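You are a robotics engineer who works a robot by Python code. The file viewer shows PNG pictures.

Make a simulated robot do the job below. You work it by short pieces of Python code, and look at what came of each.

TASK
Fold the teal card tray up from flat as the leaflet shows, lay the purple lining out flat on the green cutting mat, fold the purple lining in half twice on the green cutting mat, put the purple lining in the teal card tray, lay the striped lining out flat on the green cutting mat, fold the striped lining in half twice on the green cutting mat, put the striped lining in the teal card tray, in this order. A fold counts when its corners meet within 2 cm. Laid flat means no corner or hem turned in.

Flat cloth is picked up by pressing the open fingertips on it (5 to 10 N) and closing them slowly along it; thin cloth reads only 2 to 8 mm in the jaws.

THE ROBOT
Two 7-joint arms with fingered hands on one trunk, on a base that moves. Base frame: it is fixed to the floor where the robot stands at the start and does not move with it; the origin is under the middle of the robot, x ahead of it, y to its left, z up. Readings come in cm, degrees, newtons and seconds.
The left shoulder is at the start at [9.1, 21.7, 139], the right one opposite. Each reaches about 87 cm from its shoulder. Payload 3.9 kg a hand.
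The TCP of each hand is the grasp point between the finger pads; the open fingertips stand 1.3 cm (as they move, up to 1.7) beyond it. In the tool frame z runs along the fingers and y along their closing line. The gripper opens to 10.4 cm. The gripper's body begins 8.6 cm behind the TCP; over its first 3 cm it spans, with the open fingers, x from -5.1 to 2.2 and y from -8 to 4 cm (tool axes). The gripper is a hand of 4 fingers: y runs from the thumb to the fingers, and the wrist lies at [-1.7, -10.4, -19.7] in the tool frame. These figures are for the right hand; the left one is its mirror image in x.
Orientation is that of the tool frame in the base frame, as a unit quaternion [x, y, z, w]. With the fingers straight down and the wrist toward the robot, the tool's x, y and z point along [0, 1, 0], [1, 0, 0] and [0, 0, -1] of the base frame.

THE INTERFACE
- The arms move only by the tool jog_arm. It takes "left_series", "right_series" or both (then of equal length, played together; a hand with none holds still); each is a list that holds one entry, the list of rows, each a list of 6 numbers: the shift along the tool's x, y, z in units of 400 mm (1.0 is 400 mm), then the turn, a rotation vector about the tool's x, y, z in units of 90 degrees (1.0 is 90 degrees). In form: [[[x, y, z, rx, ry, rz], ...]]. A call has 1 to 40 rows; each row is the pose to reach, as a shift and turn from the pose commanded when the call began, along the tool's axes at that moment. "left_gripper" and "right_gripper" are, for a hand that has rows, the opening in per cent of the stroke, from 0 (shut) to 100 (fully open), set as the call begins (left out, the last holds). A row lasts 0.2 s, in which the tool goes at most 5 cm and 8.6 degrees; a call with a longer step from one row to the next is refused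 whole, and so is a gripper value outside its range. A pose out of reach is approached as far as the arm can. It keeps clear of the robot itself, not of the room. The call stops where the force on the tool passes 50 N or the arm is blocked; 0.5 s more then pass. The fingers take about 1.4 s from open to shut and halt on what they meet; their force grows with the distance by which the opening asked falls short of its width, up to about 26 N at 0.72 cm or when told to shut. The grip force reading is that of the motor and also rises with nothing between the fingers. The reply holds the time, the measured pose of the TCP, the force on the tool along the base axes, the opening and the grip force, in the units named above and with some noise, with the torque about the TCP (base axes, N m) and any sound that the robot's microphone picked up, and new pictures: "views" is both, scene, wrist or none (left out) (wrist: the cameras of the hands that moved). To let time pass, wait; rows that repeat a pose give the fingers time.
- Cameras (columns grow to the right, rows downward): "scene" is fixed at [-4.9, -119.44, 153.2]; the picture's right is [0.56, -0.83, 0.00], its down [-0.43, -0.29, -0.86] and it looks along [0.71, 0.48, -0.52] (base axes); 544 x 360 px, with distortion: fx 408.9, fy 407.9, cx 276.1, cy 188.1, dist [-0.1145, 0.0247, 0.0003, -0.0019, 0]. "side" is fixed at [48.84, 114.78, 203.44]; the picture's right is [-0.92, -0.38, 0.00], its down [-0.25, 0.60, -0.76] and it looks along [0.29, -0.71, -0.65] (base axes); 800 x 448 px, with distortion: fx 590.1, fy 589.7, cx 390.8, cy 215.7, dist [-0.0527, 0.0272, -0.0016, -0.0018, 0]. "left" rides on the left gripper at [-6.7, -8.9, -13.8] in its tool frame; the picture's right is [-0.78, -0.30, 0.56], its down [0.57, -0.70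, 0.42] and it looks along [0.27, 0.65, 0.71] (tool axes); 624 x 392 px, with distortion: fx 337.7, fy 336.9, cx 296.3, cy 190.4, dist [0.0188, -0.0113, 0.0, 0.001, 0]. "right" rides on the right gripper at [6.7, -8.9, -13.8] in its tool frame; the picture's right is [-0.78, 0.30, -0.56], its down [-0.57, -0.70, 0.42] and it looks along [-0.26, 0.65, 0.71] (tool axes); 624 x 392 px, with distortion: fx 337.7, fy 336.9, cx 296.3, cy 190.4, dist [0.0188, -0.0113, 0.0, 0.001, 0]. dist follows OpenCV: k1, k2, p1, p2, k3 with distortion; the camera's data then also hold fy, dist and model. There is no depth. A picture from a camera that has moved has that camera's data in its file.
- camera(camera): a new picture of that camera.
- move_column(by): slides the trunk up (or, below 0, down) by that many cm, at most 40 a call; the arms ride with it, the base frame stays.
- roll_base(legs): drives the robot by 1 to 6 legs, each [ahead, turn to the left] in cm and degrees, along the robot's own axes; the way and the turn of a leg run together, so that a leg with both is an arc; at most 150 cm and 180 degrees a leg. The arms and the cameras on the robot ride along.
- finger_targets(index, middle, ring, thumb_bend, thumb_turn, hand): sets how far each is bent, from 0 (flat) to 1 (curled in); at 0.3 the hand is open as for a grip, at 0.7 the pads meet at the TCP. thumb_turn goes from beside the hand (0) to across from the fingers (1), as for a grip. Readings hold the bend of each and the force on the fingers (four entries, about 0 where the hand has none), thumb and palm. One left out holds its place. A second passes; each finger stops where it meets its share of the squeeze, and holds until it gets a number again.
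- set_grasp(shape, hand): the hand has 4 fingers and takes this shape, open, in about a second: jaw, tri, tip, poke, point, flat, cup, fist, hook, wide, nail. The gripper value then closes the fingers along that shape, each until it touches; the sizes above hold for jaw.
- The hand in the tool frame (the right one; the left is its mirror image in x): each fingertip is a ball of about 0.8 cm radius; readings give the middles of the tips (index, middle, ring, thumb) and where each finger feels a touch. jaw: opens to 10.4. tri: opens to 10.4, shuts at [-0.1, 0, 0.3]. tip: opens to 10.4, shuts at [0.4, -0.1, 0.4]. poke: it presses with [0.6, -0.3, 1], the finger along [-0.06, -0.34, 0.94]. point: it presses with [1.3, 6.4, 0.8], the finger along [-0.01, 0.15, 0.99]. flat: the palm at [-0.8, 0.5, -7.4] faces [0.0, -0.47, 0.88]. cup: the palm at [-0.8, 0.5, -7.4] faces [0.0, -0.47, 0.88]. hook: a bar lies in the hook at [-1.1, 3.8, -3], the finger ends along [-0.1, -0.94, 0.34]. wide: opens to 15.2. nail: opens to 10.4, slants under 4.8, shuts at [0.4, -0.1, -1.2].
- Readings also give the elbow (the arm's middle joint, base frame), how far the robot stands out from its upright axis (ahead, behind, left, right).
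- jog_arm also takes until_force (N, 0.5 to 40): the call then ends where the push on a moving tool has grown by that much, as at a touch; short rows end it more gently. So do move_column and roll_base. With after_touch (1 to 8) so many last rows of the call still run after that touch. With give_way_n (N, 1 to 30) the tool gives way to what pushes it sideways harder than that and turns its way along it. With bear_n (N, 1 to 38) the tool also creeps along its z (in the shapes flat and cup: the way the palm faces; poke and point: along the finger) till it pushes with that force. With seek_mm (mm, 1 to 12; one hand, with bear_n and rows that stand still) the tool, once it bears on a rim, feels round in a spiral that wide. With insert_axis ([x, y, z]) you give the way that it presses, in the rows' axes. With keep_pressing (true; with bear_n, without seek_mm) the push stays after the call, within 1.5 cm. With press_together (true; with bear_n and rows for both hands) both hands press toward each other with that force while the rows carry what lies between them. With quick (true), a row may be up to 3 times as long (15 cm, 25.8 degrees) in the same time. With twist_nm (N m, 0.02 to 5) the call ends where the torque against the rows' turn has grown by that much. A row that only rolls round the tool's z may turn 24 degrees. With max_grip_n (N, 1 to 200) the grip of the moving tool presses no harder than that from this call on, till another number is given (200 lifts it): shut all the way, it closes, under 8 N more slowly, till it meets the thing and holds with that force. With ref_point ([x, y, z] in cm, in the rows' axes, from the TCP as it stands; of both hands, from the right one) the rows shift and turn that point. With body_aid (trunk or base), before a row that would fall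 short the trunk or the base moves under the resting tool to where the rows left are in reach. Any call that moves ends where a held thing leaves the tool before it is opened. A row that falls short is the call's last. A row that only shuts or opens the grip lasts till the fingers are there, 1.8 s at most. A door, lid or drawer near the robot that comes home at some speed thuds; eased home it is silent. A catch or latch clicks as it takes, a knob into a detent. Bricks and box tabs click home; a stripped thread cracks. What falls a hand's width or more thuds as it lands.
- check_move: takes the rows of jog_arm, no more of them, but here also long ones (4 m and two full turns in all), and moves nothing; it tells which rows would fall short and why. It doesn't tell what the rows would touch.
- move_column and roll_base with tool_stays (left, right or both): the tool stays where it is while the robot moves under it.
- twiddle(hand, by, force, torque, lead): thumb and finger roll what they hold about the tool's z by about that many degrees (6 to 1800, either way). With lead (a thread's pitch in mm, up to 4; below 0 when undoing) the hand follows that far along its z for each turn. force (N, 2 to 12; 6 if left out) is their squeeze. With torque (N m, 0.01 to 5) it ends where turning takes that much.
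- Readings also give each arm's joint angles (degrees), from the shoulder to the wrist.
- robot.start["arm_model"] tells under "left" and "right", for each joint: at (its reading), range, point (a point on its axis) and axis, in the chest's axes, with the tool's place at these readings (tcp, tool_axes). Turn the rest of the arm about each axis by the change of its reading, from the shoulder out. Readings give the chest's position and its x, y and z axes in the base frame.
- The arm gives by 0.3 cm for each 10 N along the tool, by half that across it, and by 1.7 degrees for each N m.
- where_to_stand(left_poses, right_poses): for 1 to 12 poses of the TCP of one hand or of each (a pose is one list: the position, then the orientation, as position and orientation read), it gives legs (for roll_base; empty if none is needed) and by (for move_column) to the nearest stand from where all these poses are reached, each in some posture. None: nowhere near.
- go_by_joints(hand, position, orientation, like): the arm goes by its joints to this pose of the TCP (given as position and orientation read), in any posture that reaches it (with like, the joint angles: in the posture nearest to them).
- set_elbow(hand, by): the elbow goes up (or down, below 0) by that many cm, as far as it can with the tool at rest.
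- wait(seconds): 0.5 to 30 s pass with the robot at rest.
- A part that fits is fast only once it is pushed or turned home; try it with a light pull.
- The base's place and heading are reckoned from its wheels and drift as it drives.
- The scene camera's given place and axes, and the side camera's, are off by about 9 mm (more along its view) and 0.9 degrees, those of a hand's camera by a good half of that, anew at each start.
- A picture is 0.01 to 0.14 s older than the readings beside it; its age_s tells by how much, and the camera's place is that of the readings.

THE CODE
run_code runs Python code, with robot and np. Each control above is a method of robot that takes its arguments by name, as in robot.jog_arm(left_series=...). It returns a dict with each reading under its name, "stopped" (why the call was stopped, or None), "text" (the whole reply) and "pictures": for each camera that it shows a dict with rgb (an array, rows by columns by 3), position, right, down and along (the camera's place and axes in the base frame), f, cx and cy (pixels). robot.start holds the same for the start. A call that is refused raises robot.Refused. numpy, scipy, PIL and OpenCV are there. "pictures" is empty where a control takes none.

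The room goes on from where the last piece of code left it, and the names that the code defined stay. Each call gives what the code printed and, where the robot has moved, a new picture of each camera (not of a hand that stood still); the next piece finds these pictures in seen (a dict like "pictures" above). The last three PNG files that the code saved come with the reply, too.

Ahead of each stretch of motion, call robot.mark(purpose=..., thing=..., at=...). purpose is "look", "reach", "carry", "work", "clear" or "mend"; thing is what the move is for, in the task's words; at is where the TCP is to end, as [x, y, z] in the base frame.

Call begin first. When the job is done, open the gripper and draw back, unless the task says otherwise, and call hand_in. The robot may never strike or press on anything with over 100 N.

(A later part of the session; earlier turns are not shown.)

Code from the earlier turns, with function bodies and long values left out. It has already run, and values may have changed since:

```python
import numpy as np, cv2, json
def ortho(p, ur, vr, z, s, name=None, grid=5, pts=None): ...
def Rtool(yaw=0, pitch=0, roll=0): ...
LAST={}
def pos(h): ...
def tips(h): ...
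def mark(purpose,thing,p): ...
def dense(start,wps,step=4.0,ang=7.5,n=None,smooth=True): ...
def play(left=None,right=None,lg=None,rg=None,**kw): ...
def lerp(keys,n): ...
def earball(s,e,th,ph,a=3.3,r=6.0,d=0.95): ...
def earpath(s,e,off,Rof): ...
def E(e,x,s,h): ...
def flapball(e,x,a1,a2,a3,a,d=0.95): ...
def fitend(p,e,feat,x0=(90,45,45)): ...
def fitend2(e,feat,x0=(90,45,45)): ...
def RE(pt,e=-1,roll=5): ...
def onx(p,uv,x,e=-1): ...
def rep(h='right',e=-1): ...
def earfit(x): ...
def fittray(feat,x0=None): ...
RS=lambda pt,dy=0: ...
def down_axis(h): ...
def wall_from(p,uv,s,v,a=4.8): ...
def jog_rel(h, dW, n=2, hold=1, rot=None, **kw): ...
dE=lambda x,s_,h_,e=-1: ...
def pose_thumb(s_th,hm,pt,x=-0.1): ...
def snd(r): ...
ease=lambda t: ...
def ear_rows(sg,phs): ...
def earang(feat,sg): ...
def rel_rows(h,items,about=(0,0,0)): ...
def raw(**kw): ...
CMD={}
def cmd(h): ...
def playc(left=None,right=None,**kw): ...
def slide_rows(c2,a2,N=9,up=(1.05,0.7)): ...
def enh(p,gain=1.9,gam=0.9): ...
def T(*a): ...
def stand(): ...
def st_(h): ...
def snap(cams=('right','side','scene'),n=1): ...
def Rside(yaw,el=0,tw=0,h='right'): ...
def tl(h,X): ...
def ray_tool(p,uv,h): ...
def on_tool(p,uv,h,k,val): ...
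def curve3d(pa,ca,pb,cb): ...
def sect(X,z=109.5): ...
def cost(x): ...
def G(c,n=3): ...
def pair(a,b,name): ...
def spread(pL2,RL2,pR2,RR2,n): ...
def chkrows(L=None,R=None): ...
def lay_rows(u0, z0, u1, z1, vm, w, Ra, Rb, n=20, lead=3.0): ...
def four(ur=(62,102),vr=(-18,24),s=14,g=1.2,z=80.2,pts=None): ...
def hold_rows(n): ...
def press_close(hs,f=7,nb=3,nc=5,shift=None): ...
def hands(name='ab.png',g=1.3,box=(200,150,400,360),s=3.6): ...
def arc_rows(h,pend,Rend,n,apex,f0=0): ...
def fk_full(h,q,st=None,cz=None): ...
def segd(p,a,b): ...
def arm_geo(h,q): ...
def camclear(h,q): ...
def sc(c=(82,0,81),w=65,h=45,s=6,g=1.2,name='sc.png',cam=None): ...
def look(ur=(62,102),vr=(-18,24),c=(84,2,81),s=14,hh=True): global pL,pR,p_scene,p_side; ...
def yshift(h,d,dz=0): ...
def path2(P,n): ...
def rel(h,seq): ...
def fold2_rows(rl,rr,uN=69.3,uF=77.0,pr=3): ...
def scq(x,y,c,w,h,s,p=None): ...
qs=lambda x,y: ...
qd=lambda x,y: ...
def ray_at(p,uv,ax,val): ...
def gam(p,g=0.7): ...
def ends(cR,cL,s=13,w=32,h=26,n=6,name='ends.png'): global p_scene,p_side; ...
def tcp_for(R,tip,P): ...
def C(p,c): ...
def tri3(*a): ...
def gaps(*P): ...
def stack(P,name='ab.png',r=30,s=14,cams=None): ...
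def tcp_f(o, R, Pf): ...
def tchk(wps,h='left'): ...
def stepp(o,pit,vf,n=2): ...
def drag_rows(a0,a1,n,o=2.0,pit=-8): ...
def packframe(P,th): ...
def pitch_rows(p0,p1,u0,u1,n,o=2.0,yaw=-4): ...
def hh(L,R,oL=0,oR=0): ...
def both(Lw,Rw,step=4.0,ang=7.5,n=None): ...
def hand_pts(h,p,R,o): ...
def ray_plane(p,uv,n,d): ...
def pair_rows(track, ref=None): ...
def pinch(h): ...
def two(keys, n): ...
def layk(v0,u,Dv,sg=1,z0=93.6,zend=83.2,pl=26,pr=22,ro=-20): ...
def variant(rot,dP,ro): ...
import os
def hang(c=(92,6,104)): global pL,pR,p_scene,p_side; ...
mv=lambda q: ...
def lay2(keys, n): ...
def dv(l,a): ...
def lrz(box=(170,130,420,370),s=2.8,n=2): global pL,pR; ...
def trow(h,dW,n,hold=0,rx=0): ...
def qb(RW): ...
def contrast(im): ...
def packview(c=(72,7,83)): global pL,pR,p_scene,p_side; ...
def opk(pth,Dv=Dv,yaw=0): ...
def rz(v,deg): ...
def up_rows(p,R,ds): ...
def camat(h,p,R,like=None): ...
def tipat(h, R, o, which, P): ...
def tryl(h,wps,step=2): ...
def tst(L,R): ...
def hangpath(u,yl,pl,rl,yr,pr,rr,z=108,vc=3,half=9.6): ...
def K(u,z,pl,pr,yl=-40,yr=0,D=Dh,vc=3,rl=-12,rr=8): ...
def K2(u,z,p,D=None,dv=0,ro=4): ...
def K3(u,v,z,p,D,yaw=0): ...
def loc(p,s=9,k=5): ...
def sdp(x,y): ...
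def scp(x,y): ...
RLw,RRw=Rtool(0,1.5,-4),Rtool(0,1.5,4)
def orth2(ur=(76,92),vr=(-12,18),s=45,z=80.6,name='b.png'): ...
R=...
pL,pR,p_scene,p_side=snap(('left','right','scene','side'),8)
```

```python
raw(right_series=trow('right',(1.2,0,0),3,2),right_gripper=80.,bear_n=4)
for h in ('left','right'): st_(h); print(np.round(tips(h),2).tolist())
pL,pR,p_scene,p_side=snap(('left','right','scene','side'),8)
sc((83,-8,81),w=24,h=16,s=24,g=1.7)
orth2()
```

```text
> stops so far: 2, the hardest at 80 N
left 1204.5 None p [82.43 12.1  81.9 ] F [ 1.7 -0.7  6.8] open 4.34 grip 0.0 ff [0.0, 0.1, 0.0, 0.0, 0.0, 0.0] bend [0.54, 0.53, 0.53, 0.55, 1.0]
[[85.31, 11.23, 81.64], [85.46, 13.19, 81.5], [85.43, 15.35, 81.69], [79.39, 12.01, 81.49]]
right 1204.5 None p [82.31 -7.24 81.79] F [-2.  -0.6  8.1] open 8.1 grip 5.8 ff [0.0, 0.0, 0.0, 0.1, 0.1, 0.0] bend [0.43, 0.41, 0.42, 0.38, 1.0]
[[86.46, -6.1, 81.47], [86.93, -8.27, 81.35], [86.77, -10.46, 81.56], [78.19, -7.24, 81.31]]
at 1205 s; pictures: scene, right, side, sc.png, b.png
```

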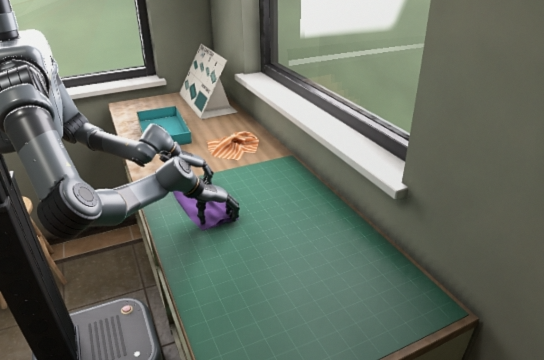

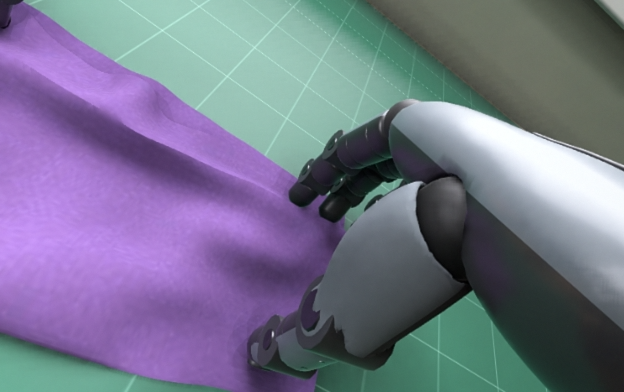

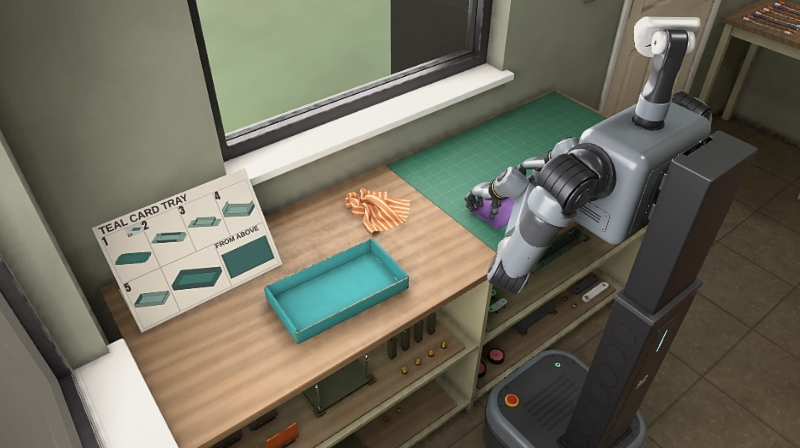

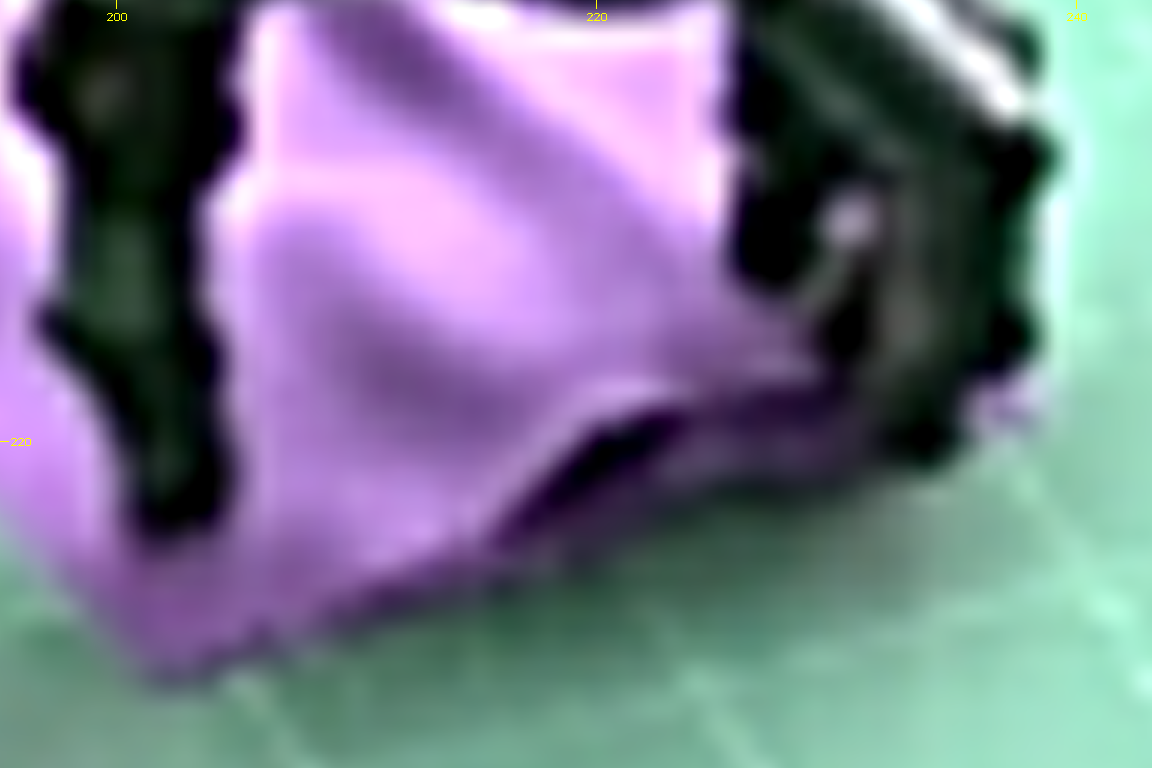

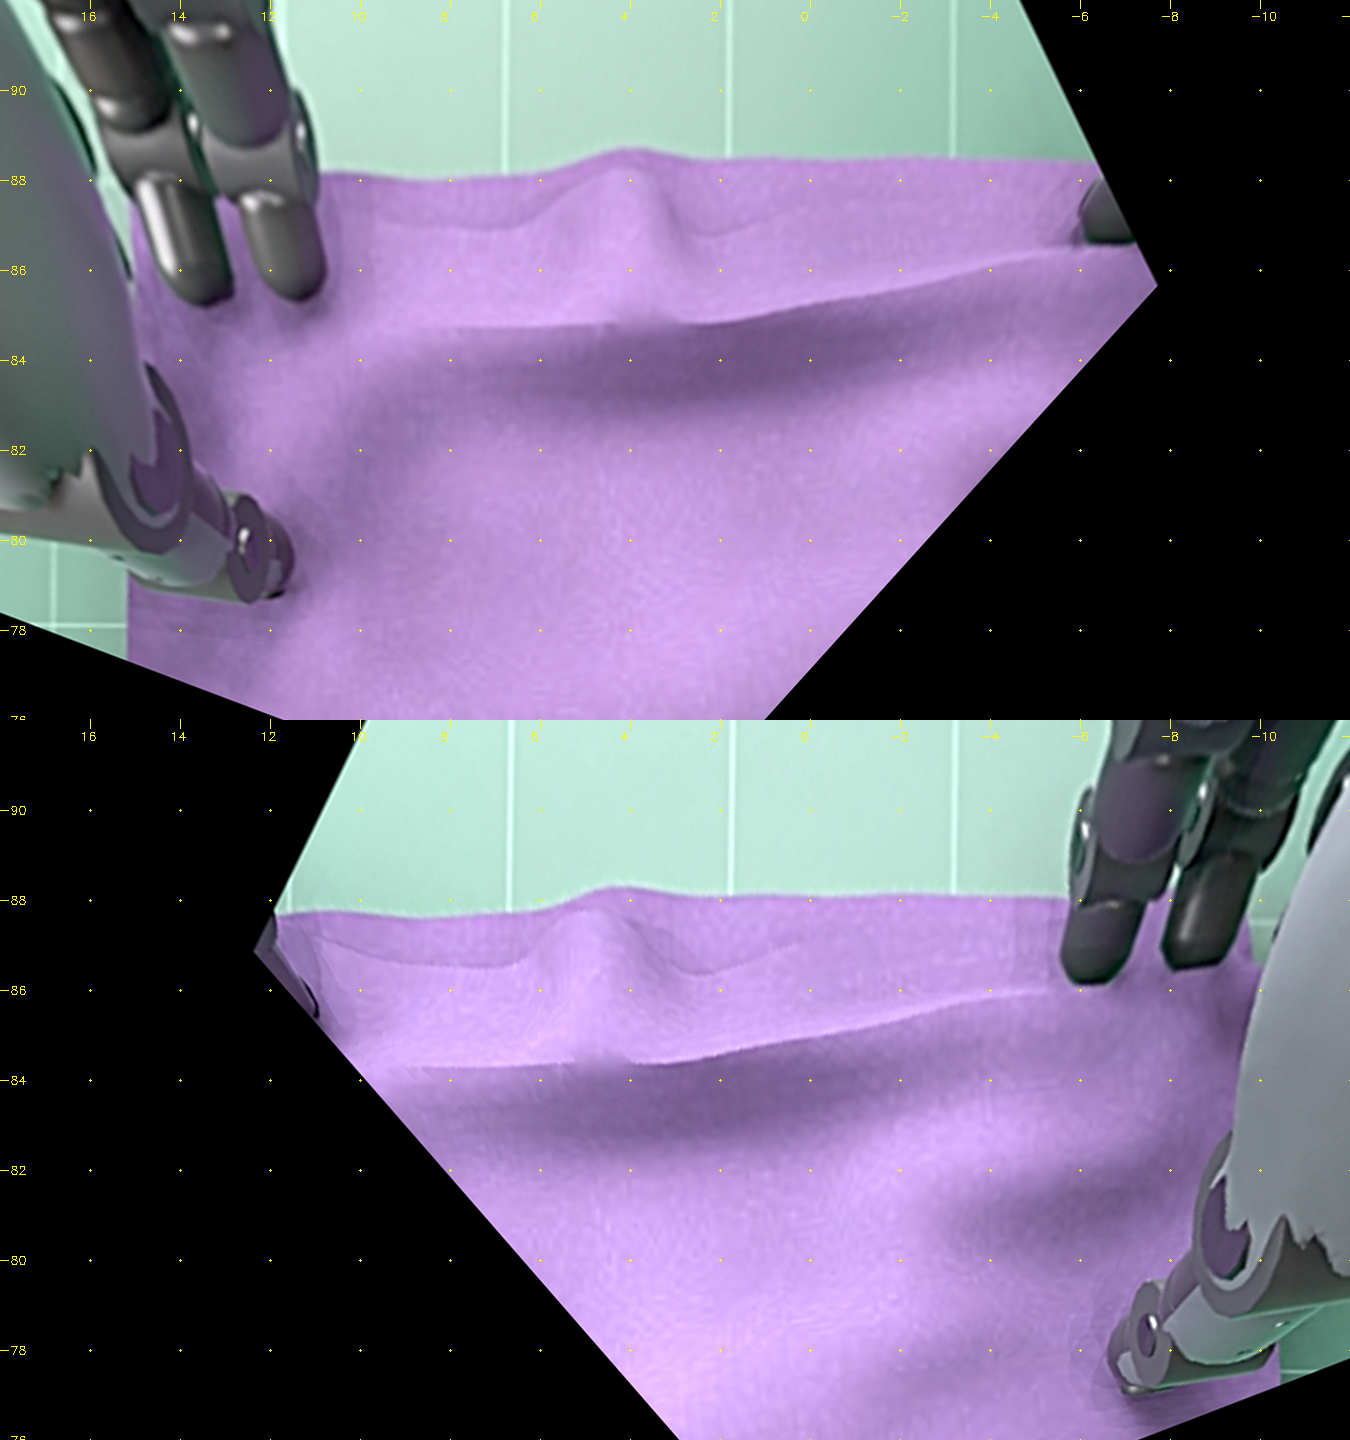

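```python
mark('clear','purple lining',(78,2.3,92))
CMD['left']=CMD['right']=None
pl,pr=pos('left'),pos('right')
L,R=both([((pl[0],pl[1],83.0),RLw),((pl[0]-0.3,pl[1]+0.2,85.5),RLw),((78.5,13,92),Rtool(0,-4,-4))],[((pr[0],pr[1],83.0),RRw),((pr[0]-0.3,pr[1]-0.2,85.5),RRw),((78.5,-8.5,92),Rtool(0,-4,4))],step=1.5)
print(min(hh(L,R,4.4,8.2)));assert chkrows(L,R);play(L,R)
look(ur=(68,94),vr=(-16,20),c=(81,2,81),s=22)
orth2(ur=(70,92),vr=(-14,19),s=36)
```

```text
(1.7, 39, 39)
  > stops so far: 2, the hardest at 80 N
  > stopped in row 3 (right hand): the held thing left the tool; the commanded pose is now the measured one
at 1206 s; pictures: scene, right, left, side, four.png, sc.png, b.png
```

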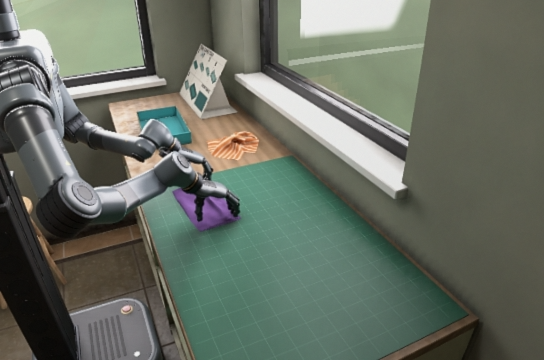

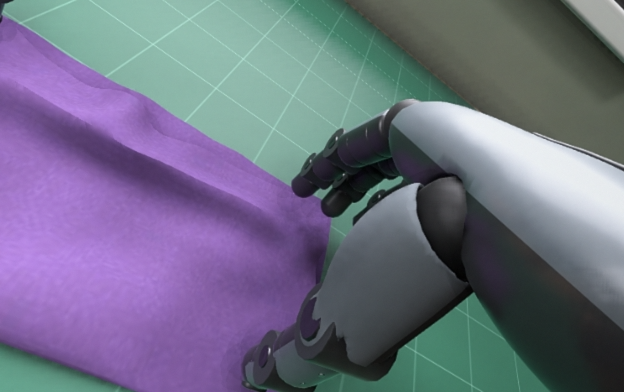

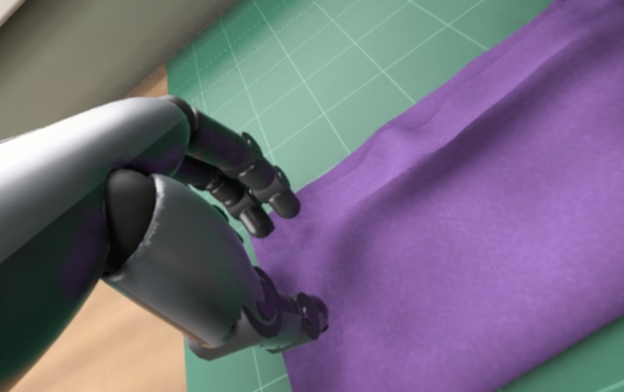

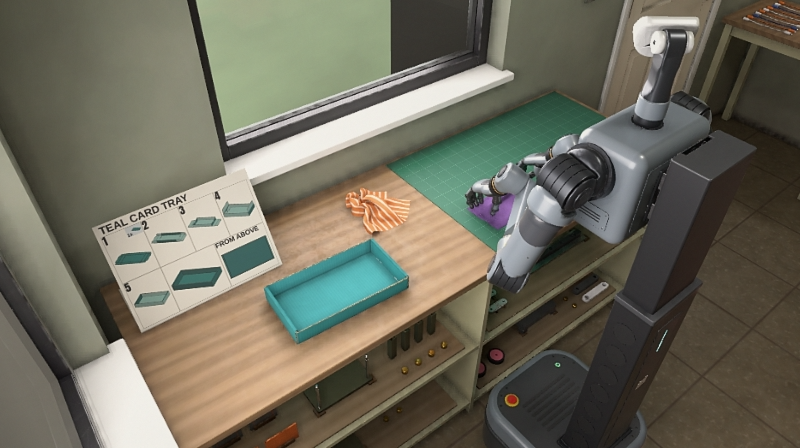

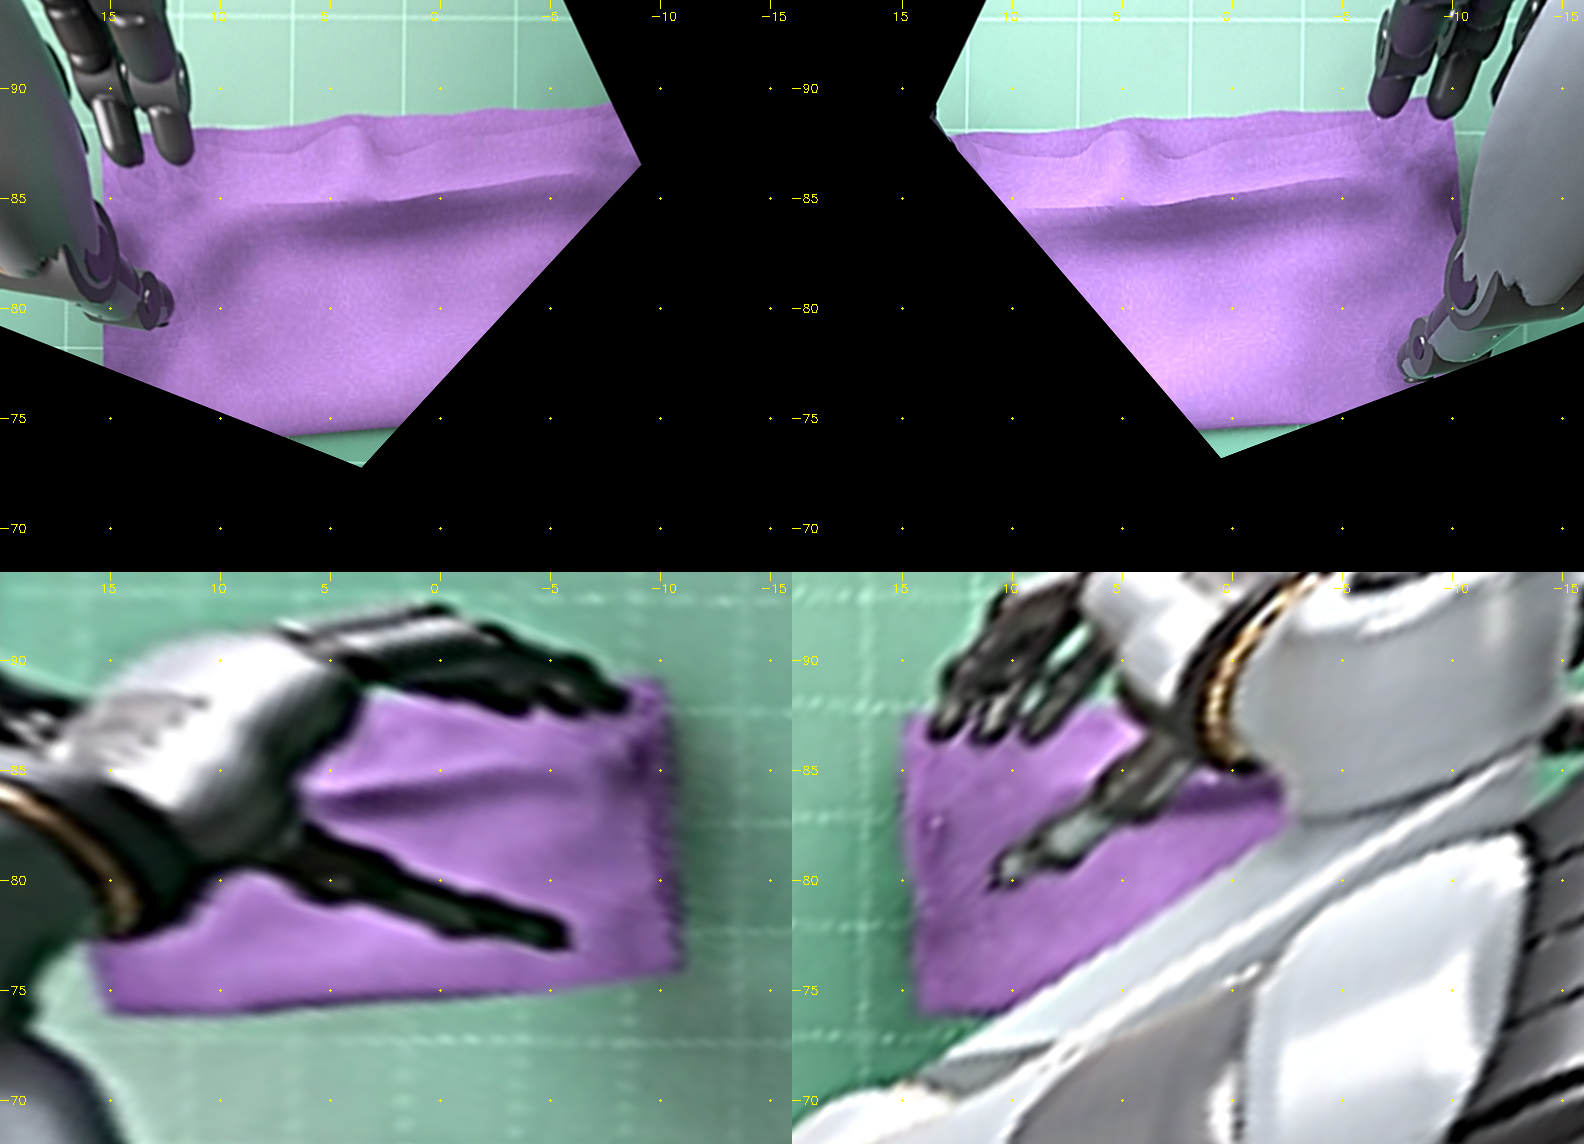

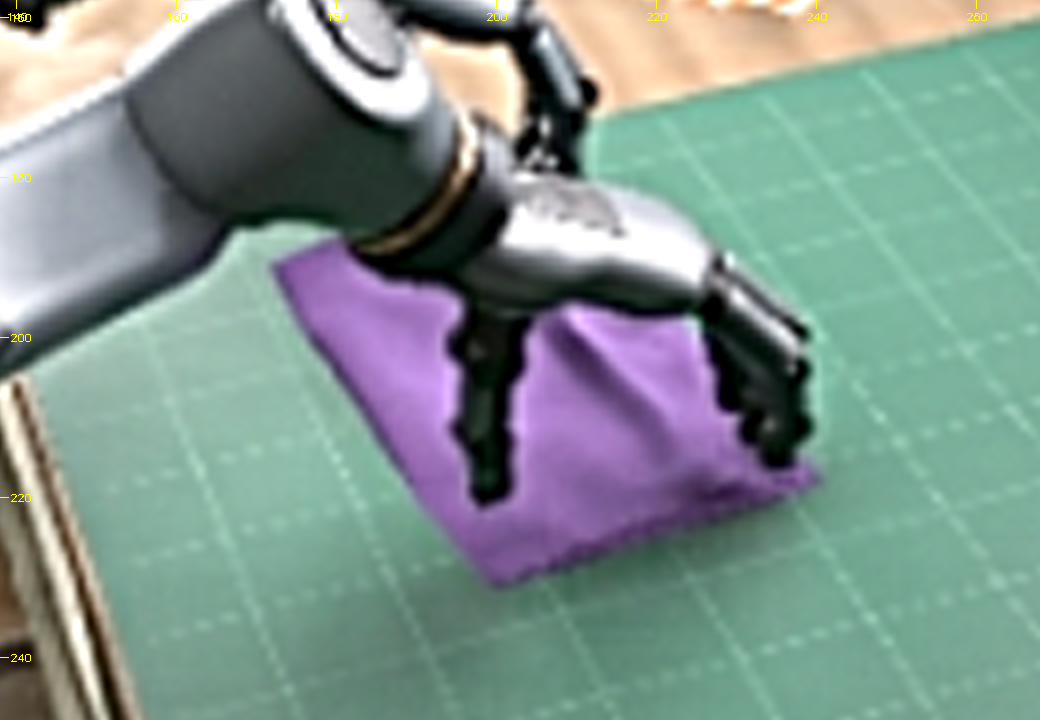

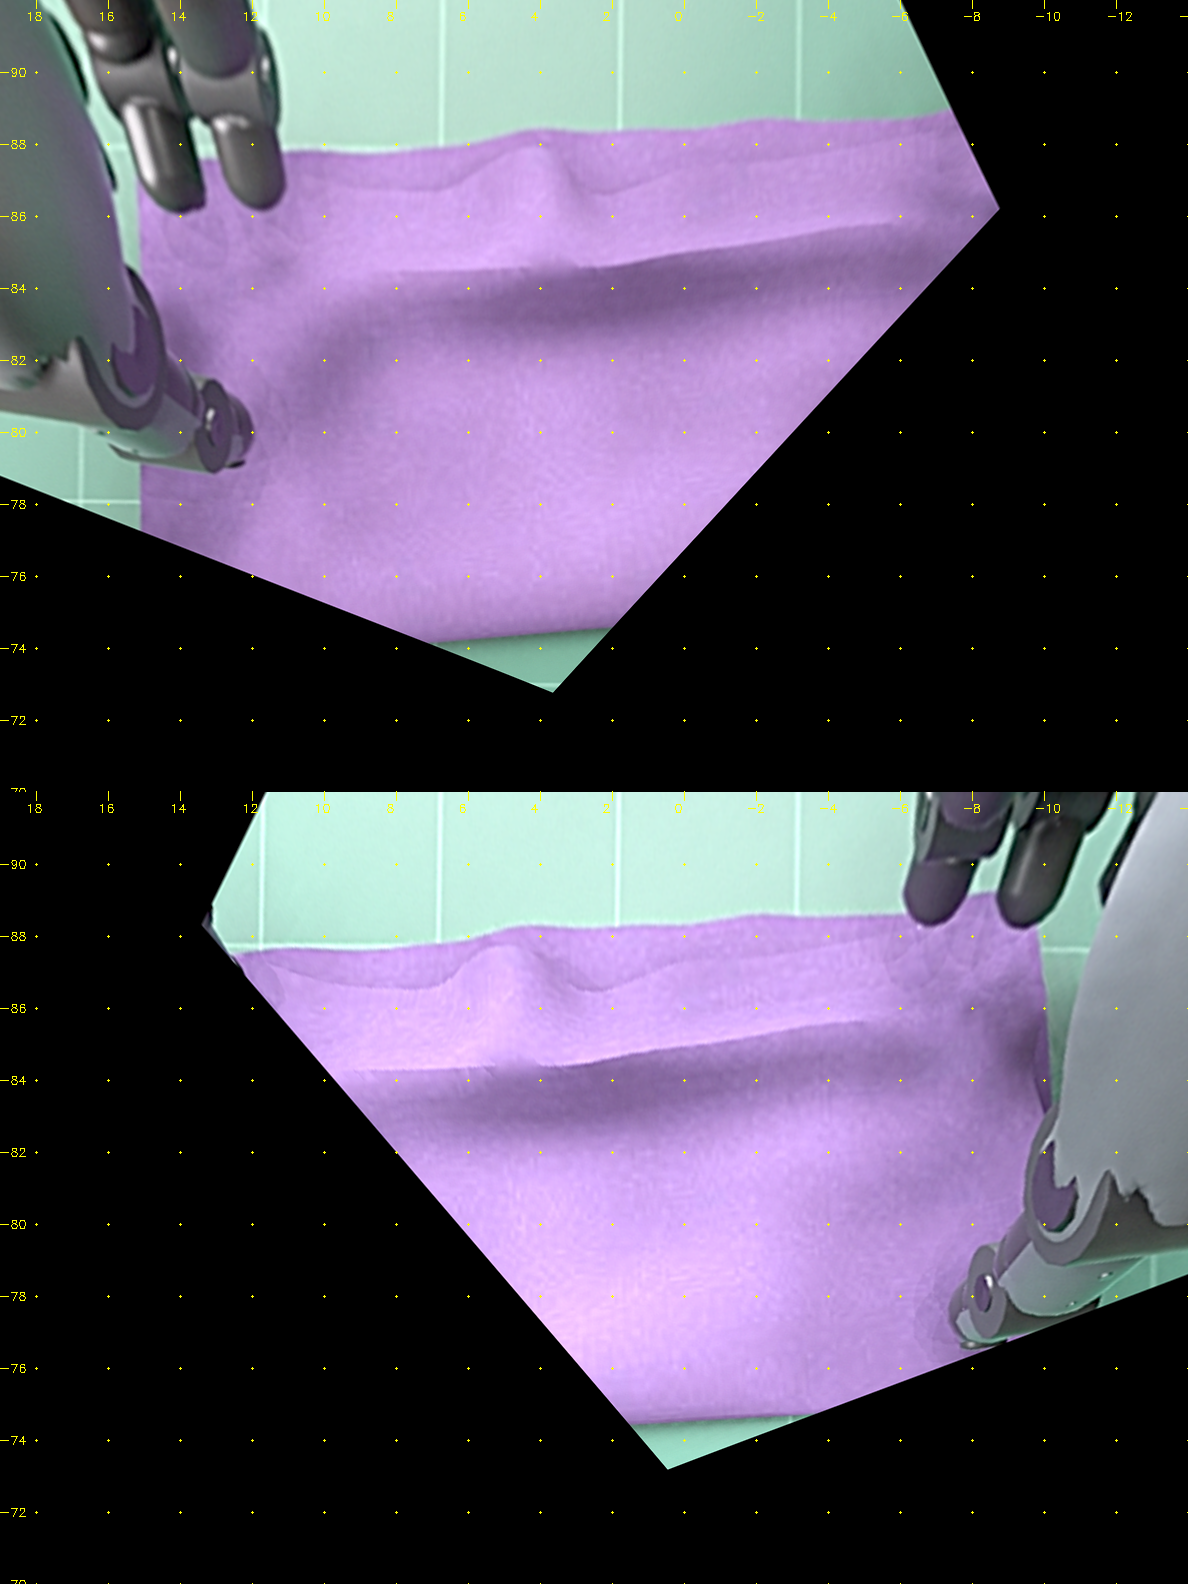

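```python
CMD['left']=CMD['right']=None
for h in ('left','right'): st_(h); print(LAST[h+'_joint angles'])
yw=3.5
RLo,RRo=Rtool(-90+yw,0.5,0),Rtool(90+yw,3,-15)
pl,pr=pos('left'),pos('right')
Lw=[((pl[0],pl[1]+0.5,87),Rtool(-4,1,-4)),((85,13,90),Rtool(-35,1,-2)),((87.8,8.5,90),Rtool(-68,0.5,0)),((87,2.7,88.5),RLo)]
Rw=[((pr[0],pr[1]-0.5,87),Rtool(4,1,3)),((79,-9,90),Rtool(38,2,-4)),((75.5,-4.5,90),Rtool(72,3,-12)),((76,2.0,88.5),RRo)]
L,R=both(Lw,Rw,step=3,ang=7)
tst(L,R);print([x[0] for x in hh(L,R,5.7,6.5)])
```

```text
left 1205.8 stopped in row 3 (right hand): the held thing left the tool; the commanded pose is now the measured one p [82.46 12.03 83.06] F [ 0.1  1.2 -0.3] open 4.41 grip 0.1 ff [0.0, 0.0, 0.0, 0.0, 0.1, 0.0] bend [0.54, 0.53, 0.53, 0.53, 1.0]
[8.6, 16.8, -53.2, 102.6, -14.3, -70.7, 62.7]
right 1205.8 stopped in row 3 (right hand): the held thing left the tool; the commanded pose is now the measured one p [82.26 -7.53 83.09] F [0.5 1.  0.3] open 8.21 grip 0.1 ff [0.0, 0.1, 0.1, 0.0, 0.0, 0.1] bend [0.38, 0.38, 0.38, 0.39, 0.99]
[9.7, 59.8, -54.6, 117.3, 3.3, -52.0, 75.2]
15 [] (3.4, 39, 39) 22.5
[3.4, 5.3, 7.6, 10.1, 12.7, 13.2, 12.4, 11.2, 10.2, 8.8, 7.9, 7.4, 6.1, 6.2, 4.2]
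at 1206 s; pictures: scene, side
```

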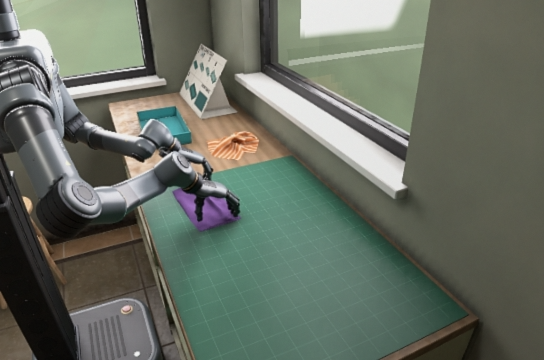

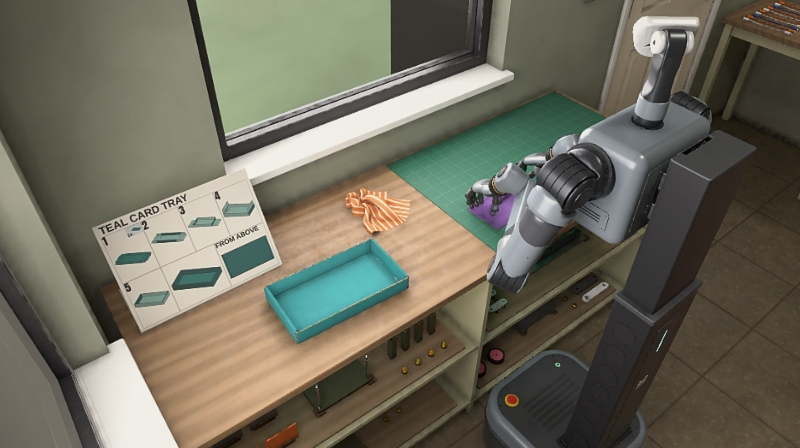

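```python
mark('reach','purple lining',(81.5,2.3,88.5))
Lfull,Rfull=L,R
play(L[:4],R[:4],55,55)
pL,pR,p_scene,p_side=snap(('left','right','scene','side'),5)
four((68,94),(-16,20),22,z=80.4)
orth2(ur=(70,92),vr=(-14,19),s=36,z=80.4)
```

```text
> stops so far: 2, the hardest at 80 N
at 1208 s; pictures: scene, right, left, side, four.png, b.png
```

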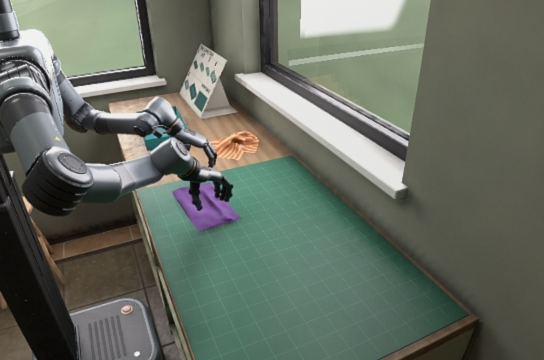

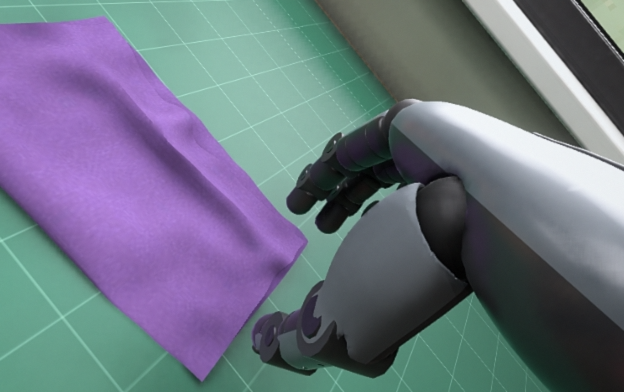

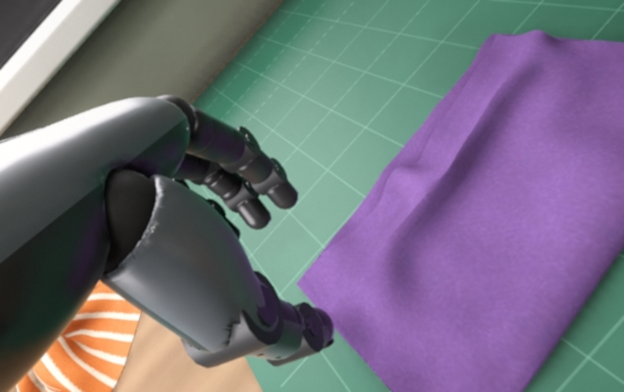

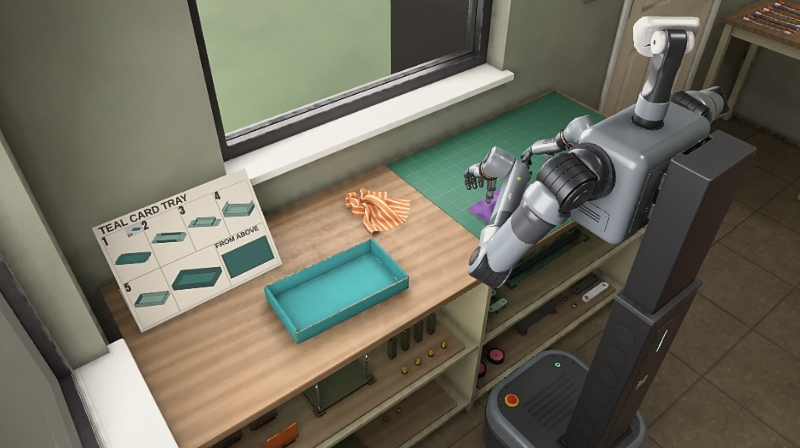

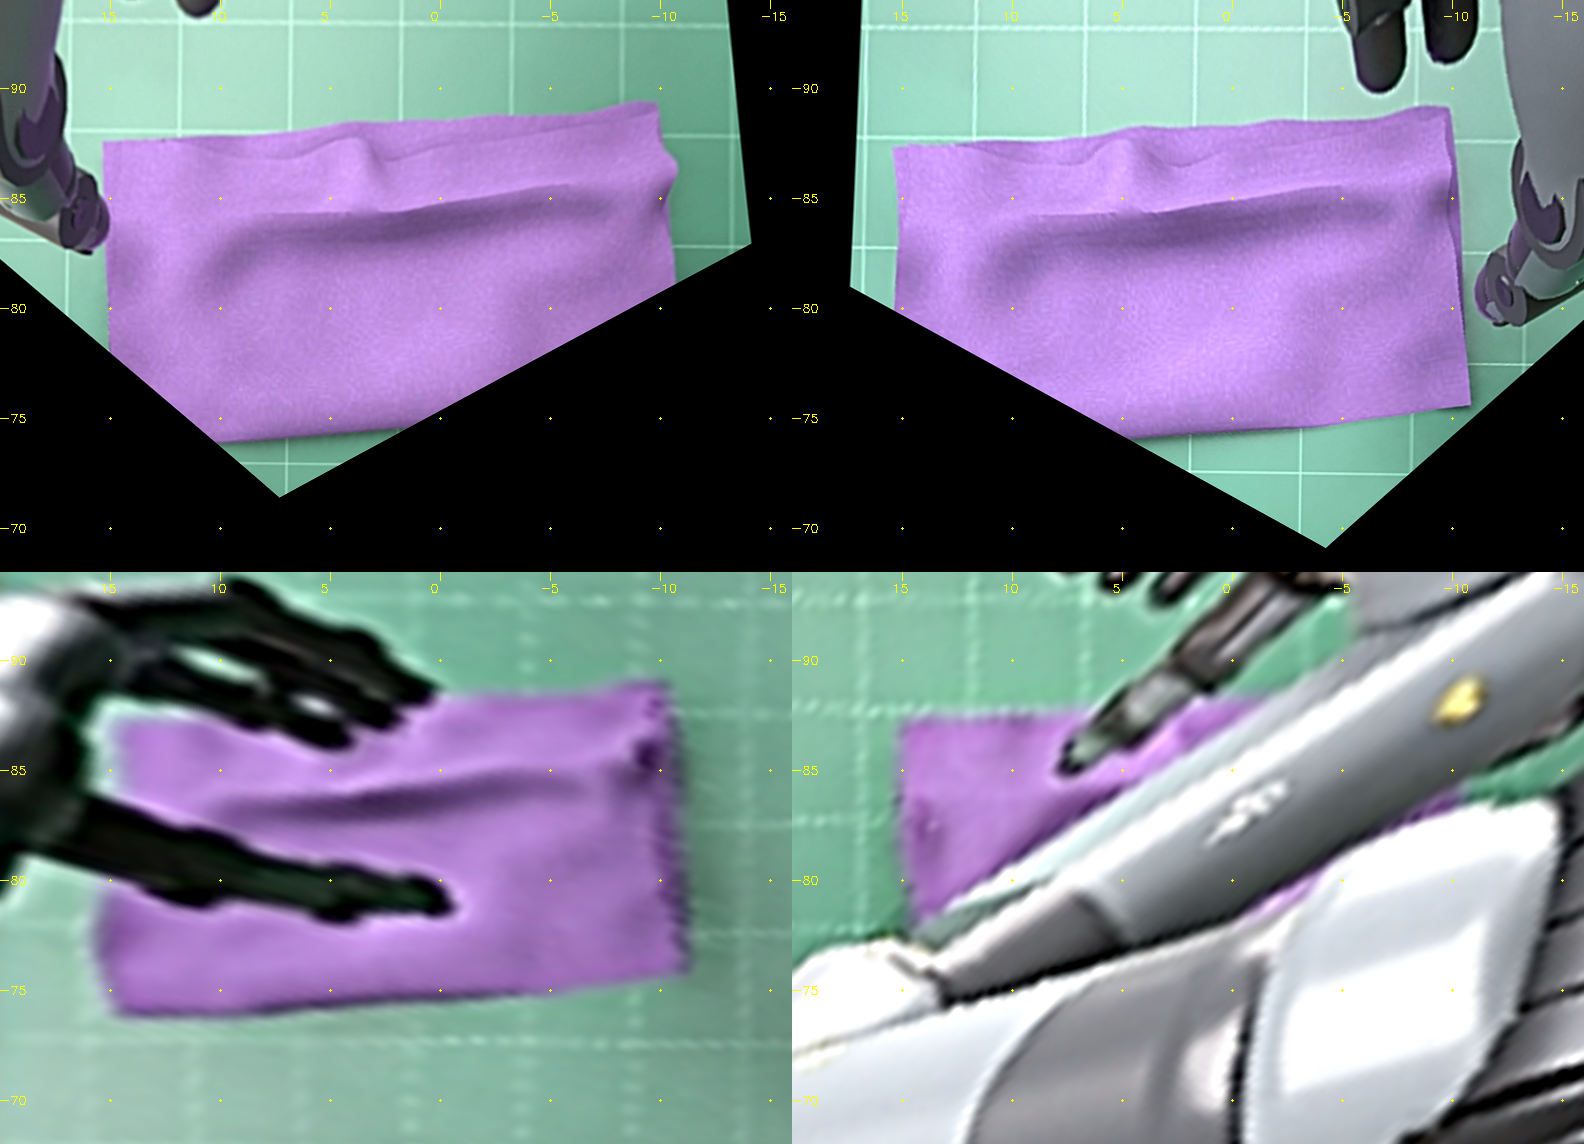

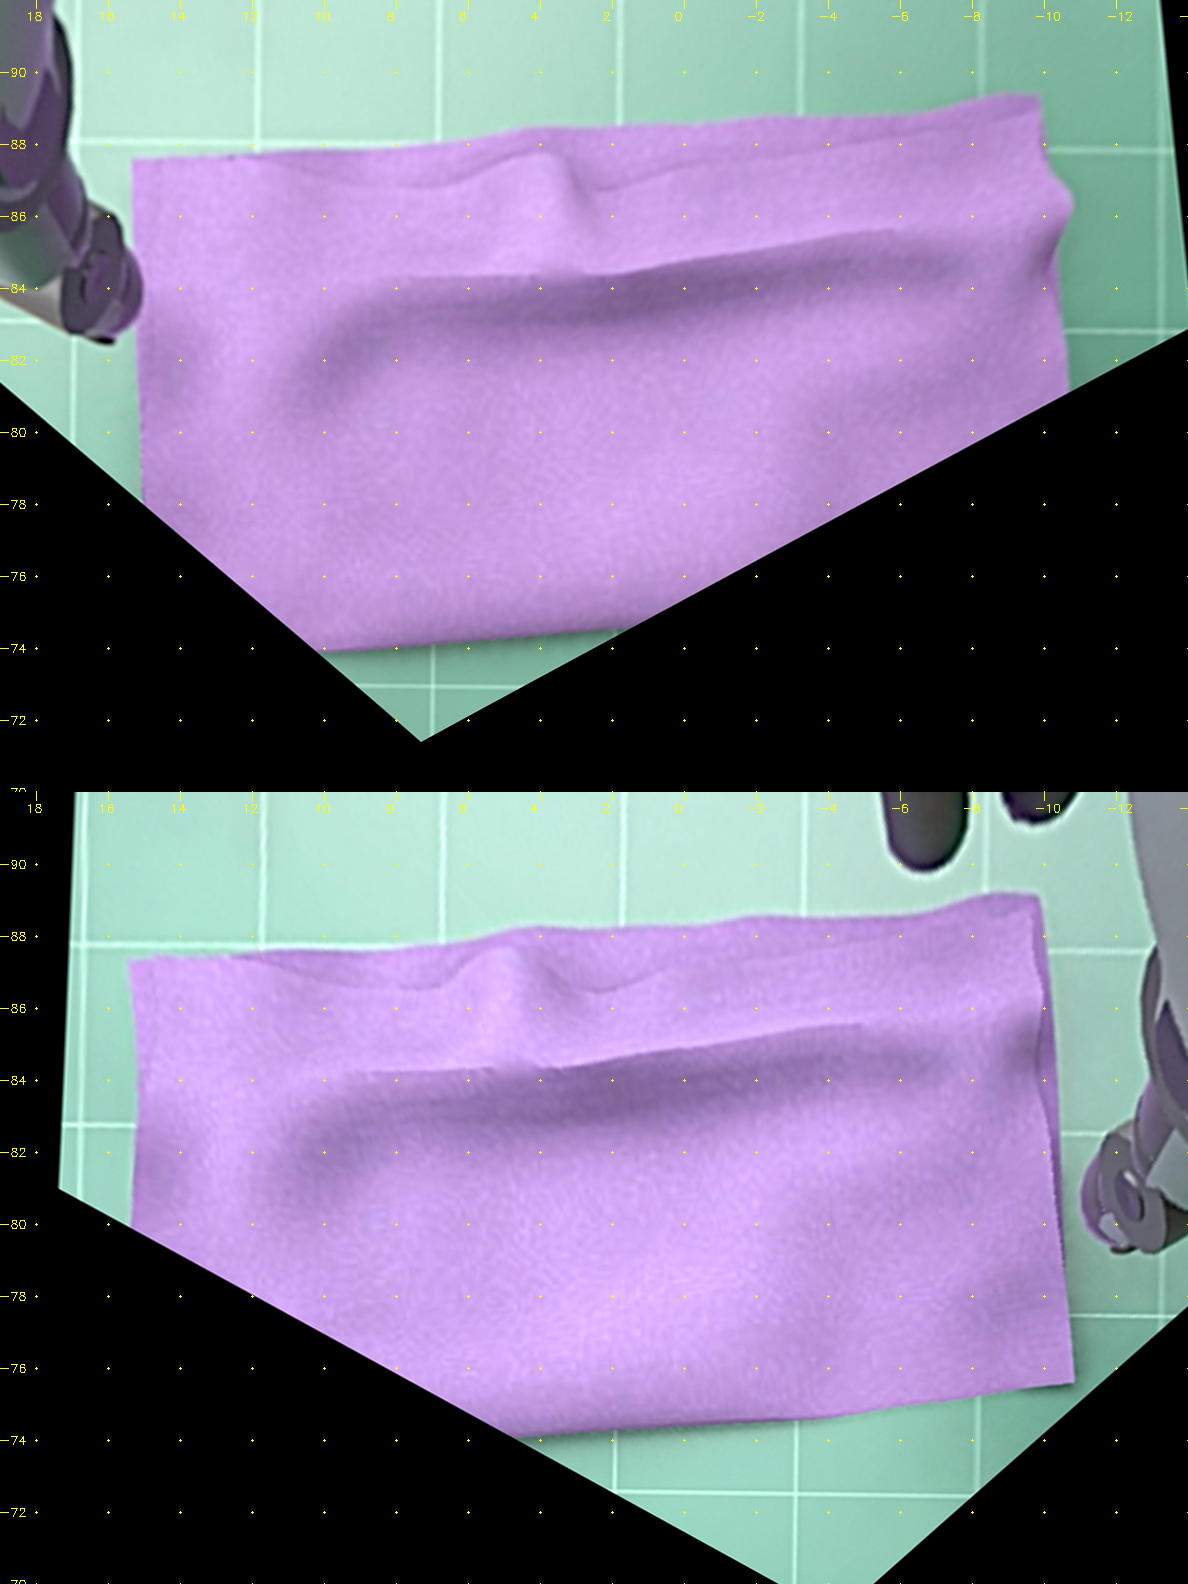

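```python
yw=3.6
RLo,RRo=Rtool(-90+yw,0.5,0),Rtool(90+yw,3,-15)
Lw=[((85,13,90),Rtool(-35,1,-2)),((87.8,8.5,89.8),Rtool(-68,0.5,0)),((86.6,3.2,87),RLo),((85.15,2.57,84),RLo),((85.1,2.57,82.7),RLo)]
Rw=[((79,-9,90),Rtool(38,2,-4)),((75.5,-4.5,89.8),Rtool(72,3,-12)),((76,1.5,87),RRo),((76.8,2.12,84),RRo),((76.8,2.12,82.7),RRo)]
L,R=both(Lw,Rw,step=2.5,ang=7)
tst(L,R);print([x[0] for x in hh(L,R,5.7,5.7)],hh(L[-1:],R[-1:],0,0))
assert chkrows(L,R) and min(hh(L,R,5.7,5.7))[0]>0.9
mark('reach','purple lining',(81,2.35,81.8))
play(L,R)
for h in ('left','right'): st_(h); print(np.round(tips(h),2).tolist(),LAST[h+'_joint angles'])
pL,pR,p_scene,p_side=snap(('left','right','scene','side'),4)
four((68,94),(-16,20),22,z=80.4)
```

```text
13 [] (3.1, 29, 19) 22.5
[12.7, 13.5, 12.8, 11.5, 10.5, 9.1, 8.2, 7.6, 5.9, 5.7, 4.9, 3.7, 2.9] [(3.1, 29, 19)]
  > stops so far: 2, the hardest at 80 N
left 1210.9 None p [85.24  2.58 82.77] F [-0.5 -0.2 -0.5] open 5.54 grip 0.0 ff [0.0, 0.1, 0.0, 0.1, 0.0, 0.0] bend [0.48, 0.48, 0.48, 0.49, 1.0]
[[84.58, -1.1, 82.36], [86.63, -0.95, 82.46], [88.81, -0.82, 82.71], [84.96, 6.3, 82.48]] [40.9, 20.2, -59.5, 84.2, 63.2, -53.9, -30.7]
right 1210.9 None p [76.87  2.24 82.59] F [ 0.4 -0.  -0.5] open 5.69 grip 0.0 ff [0.0, 0.0, 0.1, 0.1, 0.1, 0.0] bend [0.48, 0.48, 0.48, 0.49, 1.0]
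[[75.81, 5.89, 82.11], [77.81, 6.0, 82.71], [79.82, 6.11, 83.63], [77.2, -1.38, 82.09]] [51.2, 68.2, -95.6, 120.4, 57.7, -14.3, -27.1]
at 1211 s; pictures: scene, right, left, side, four.png
```

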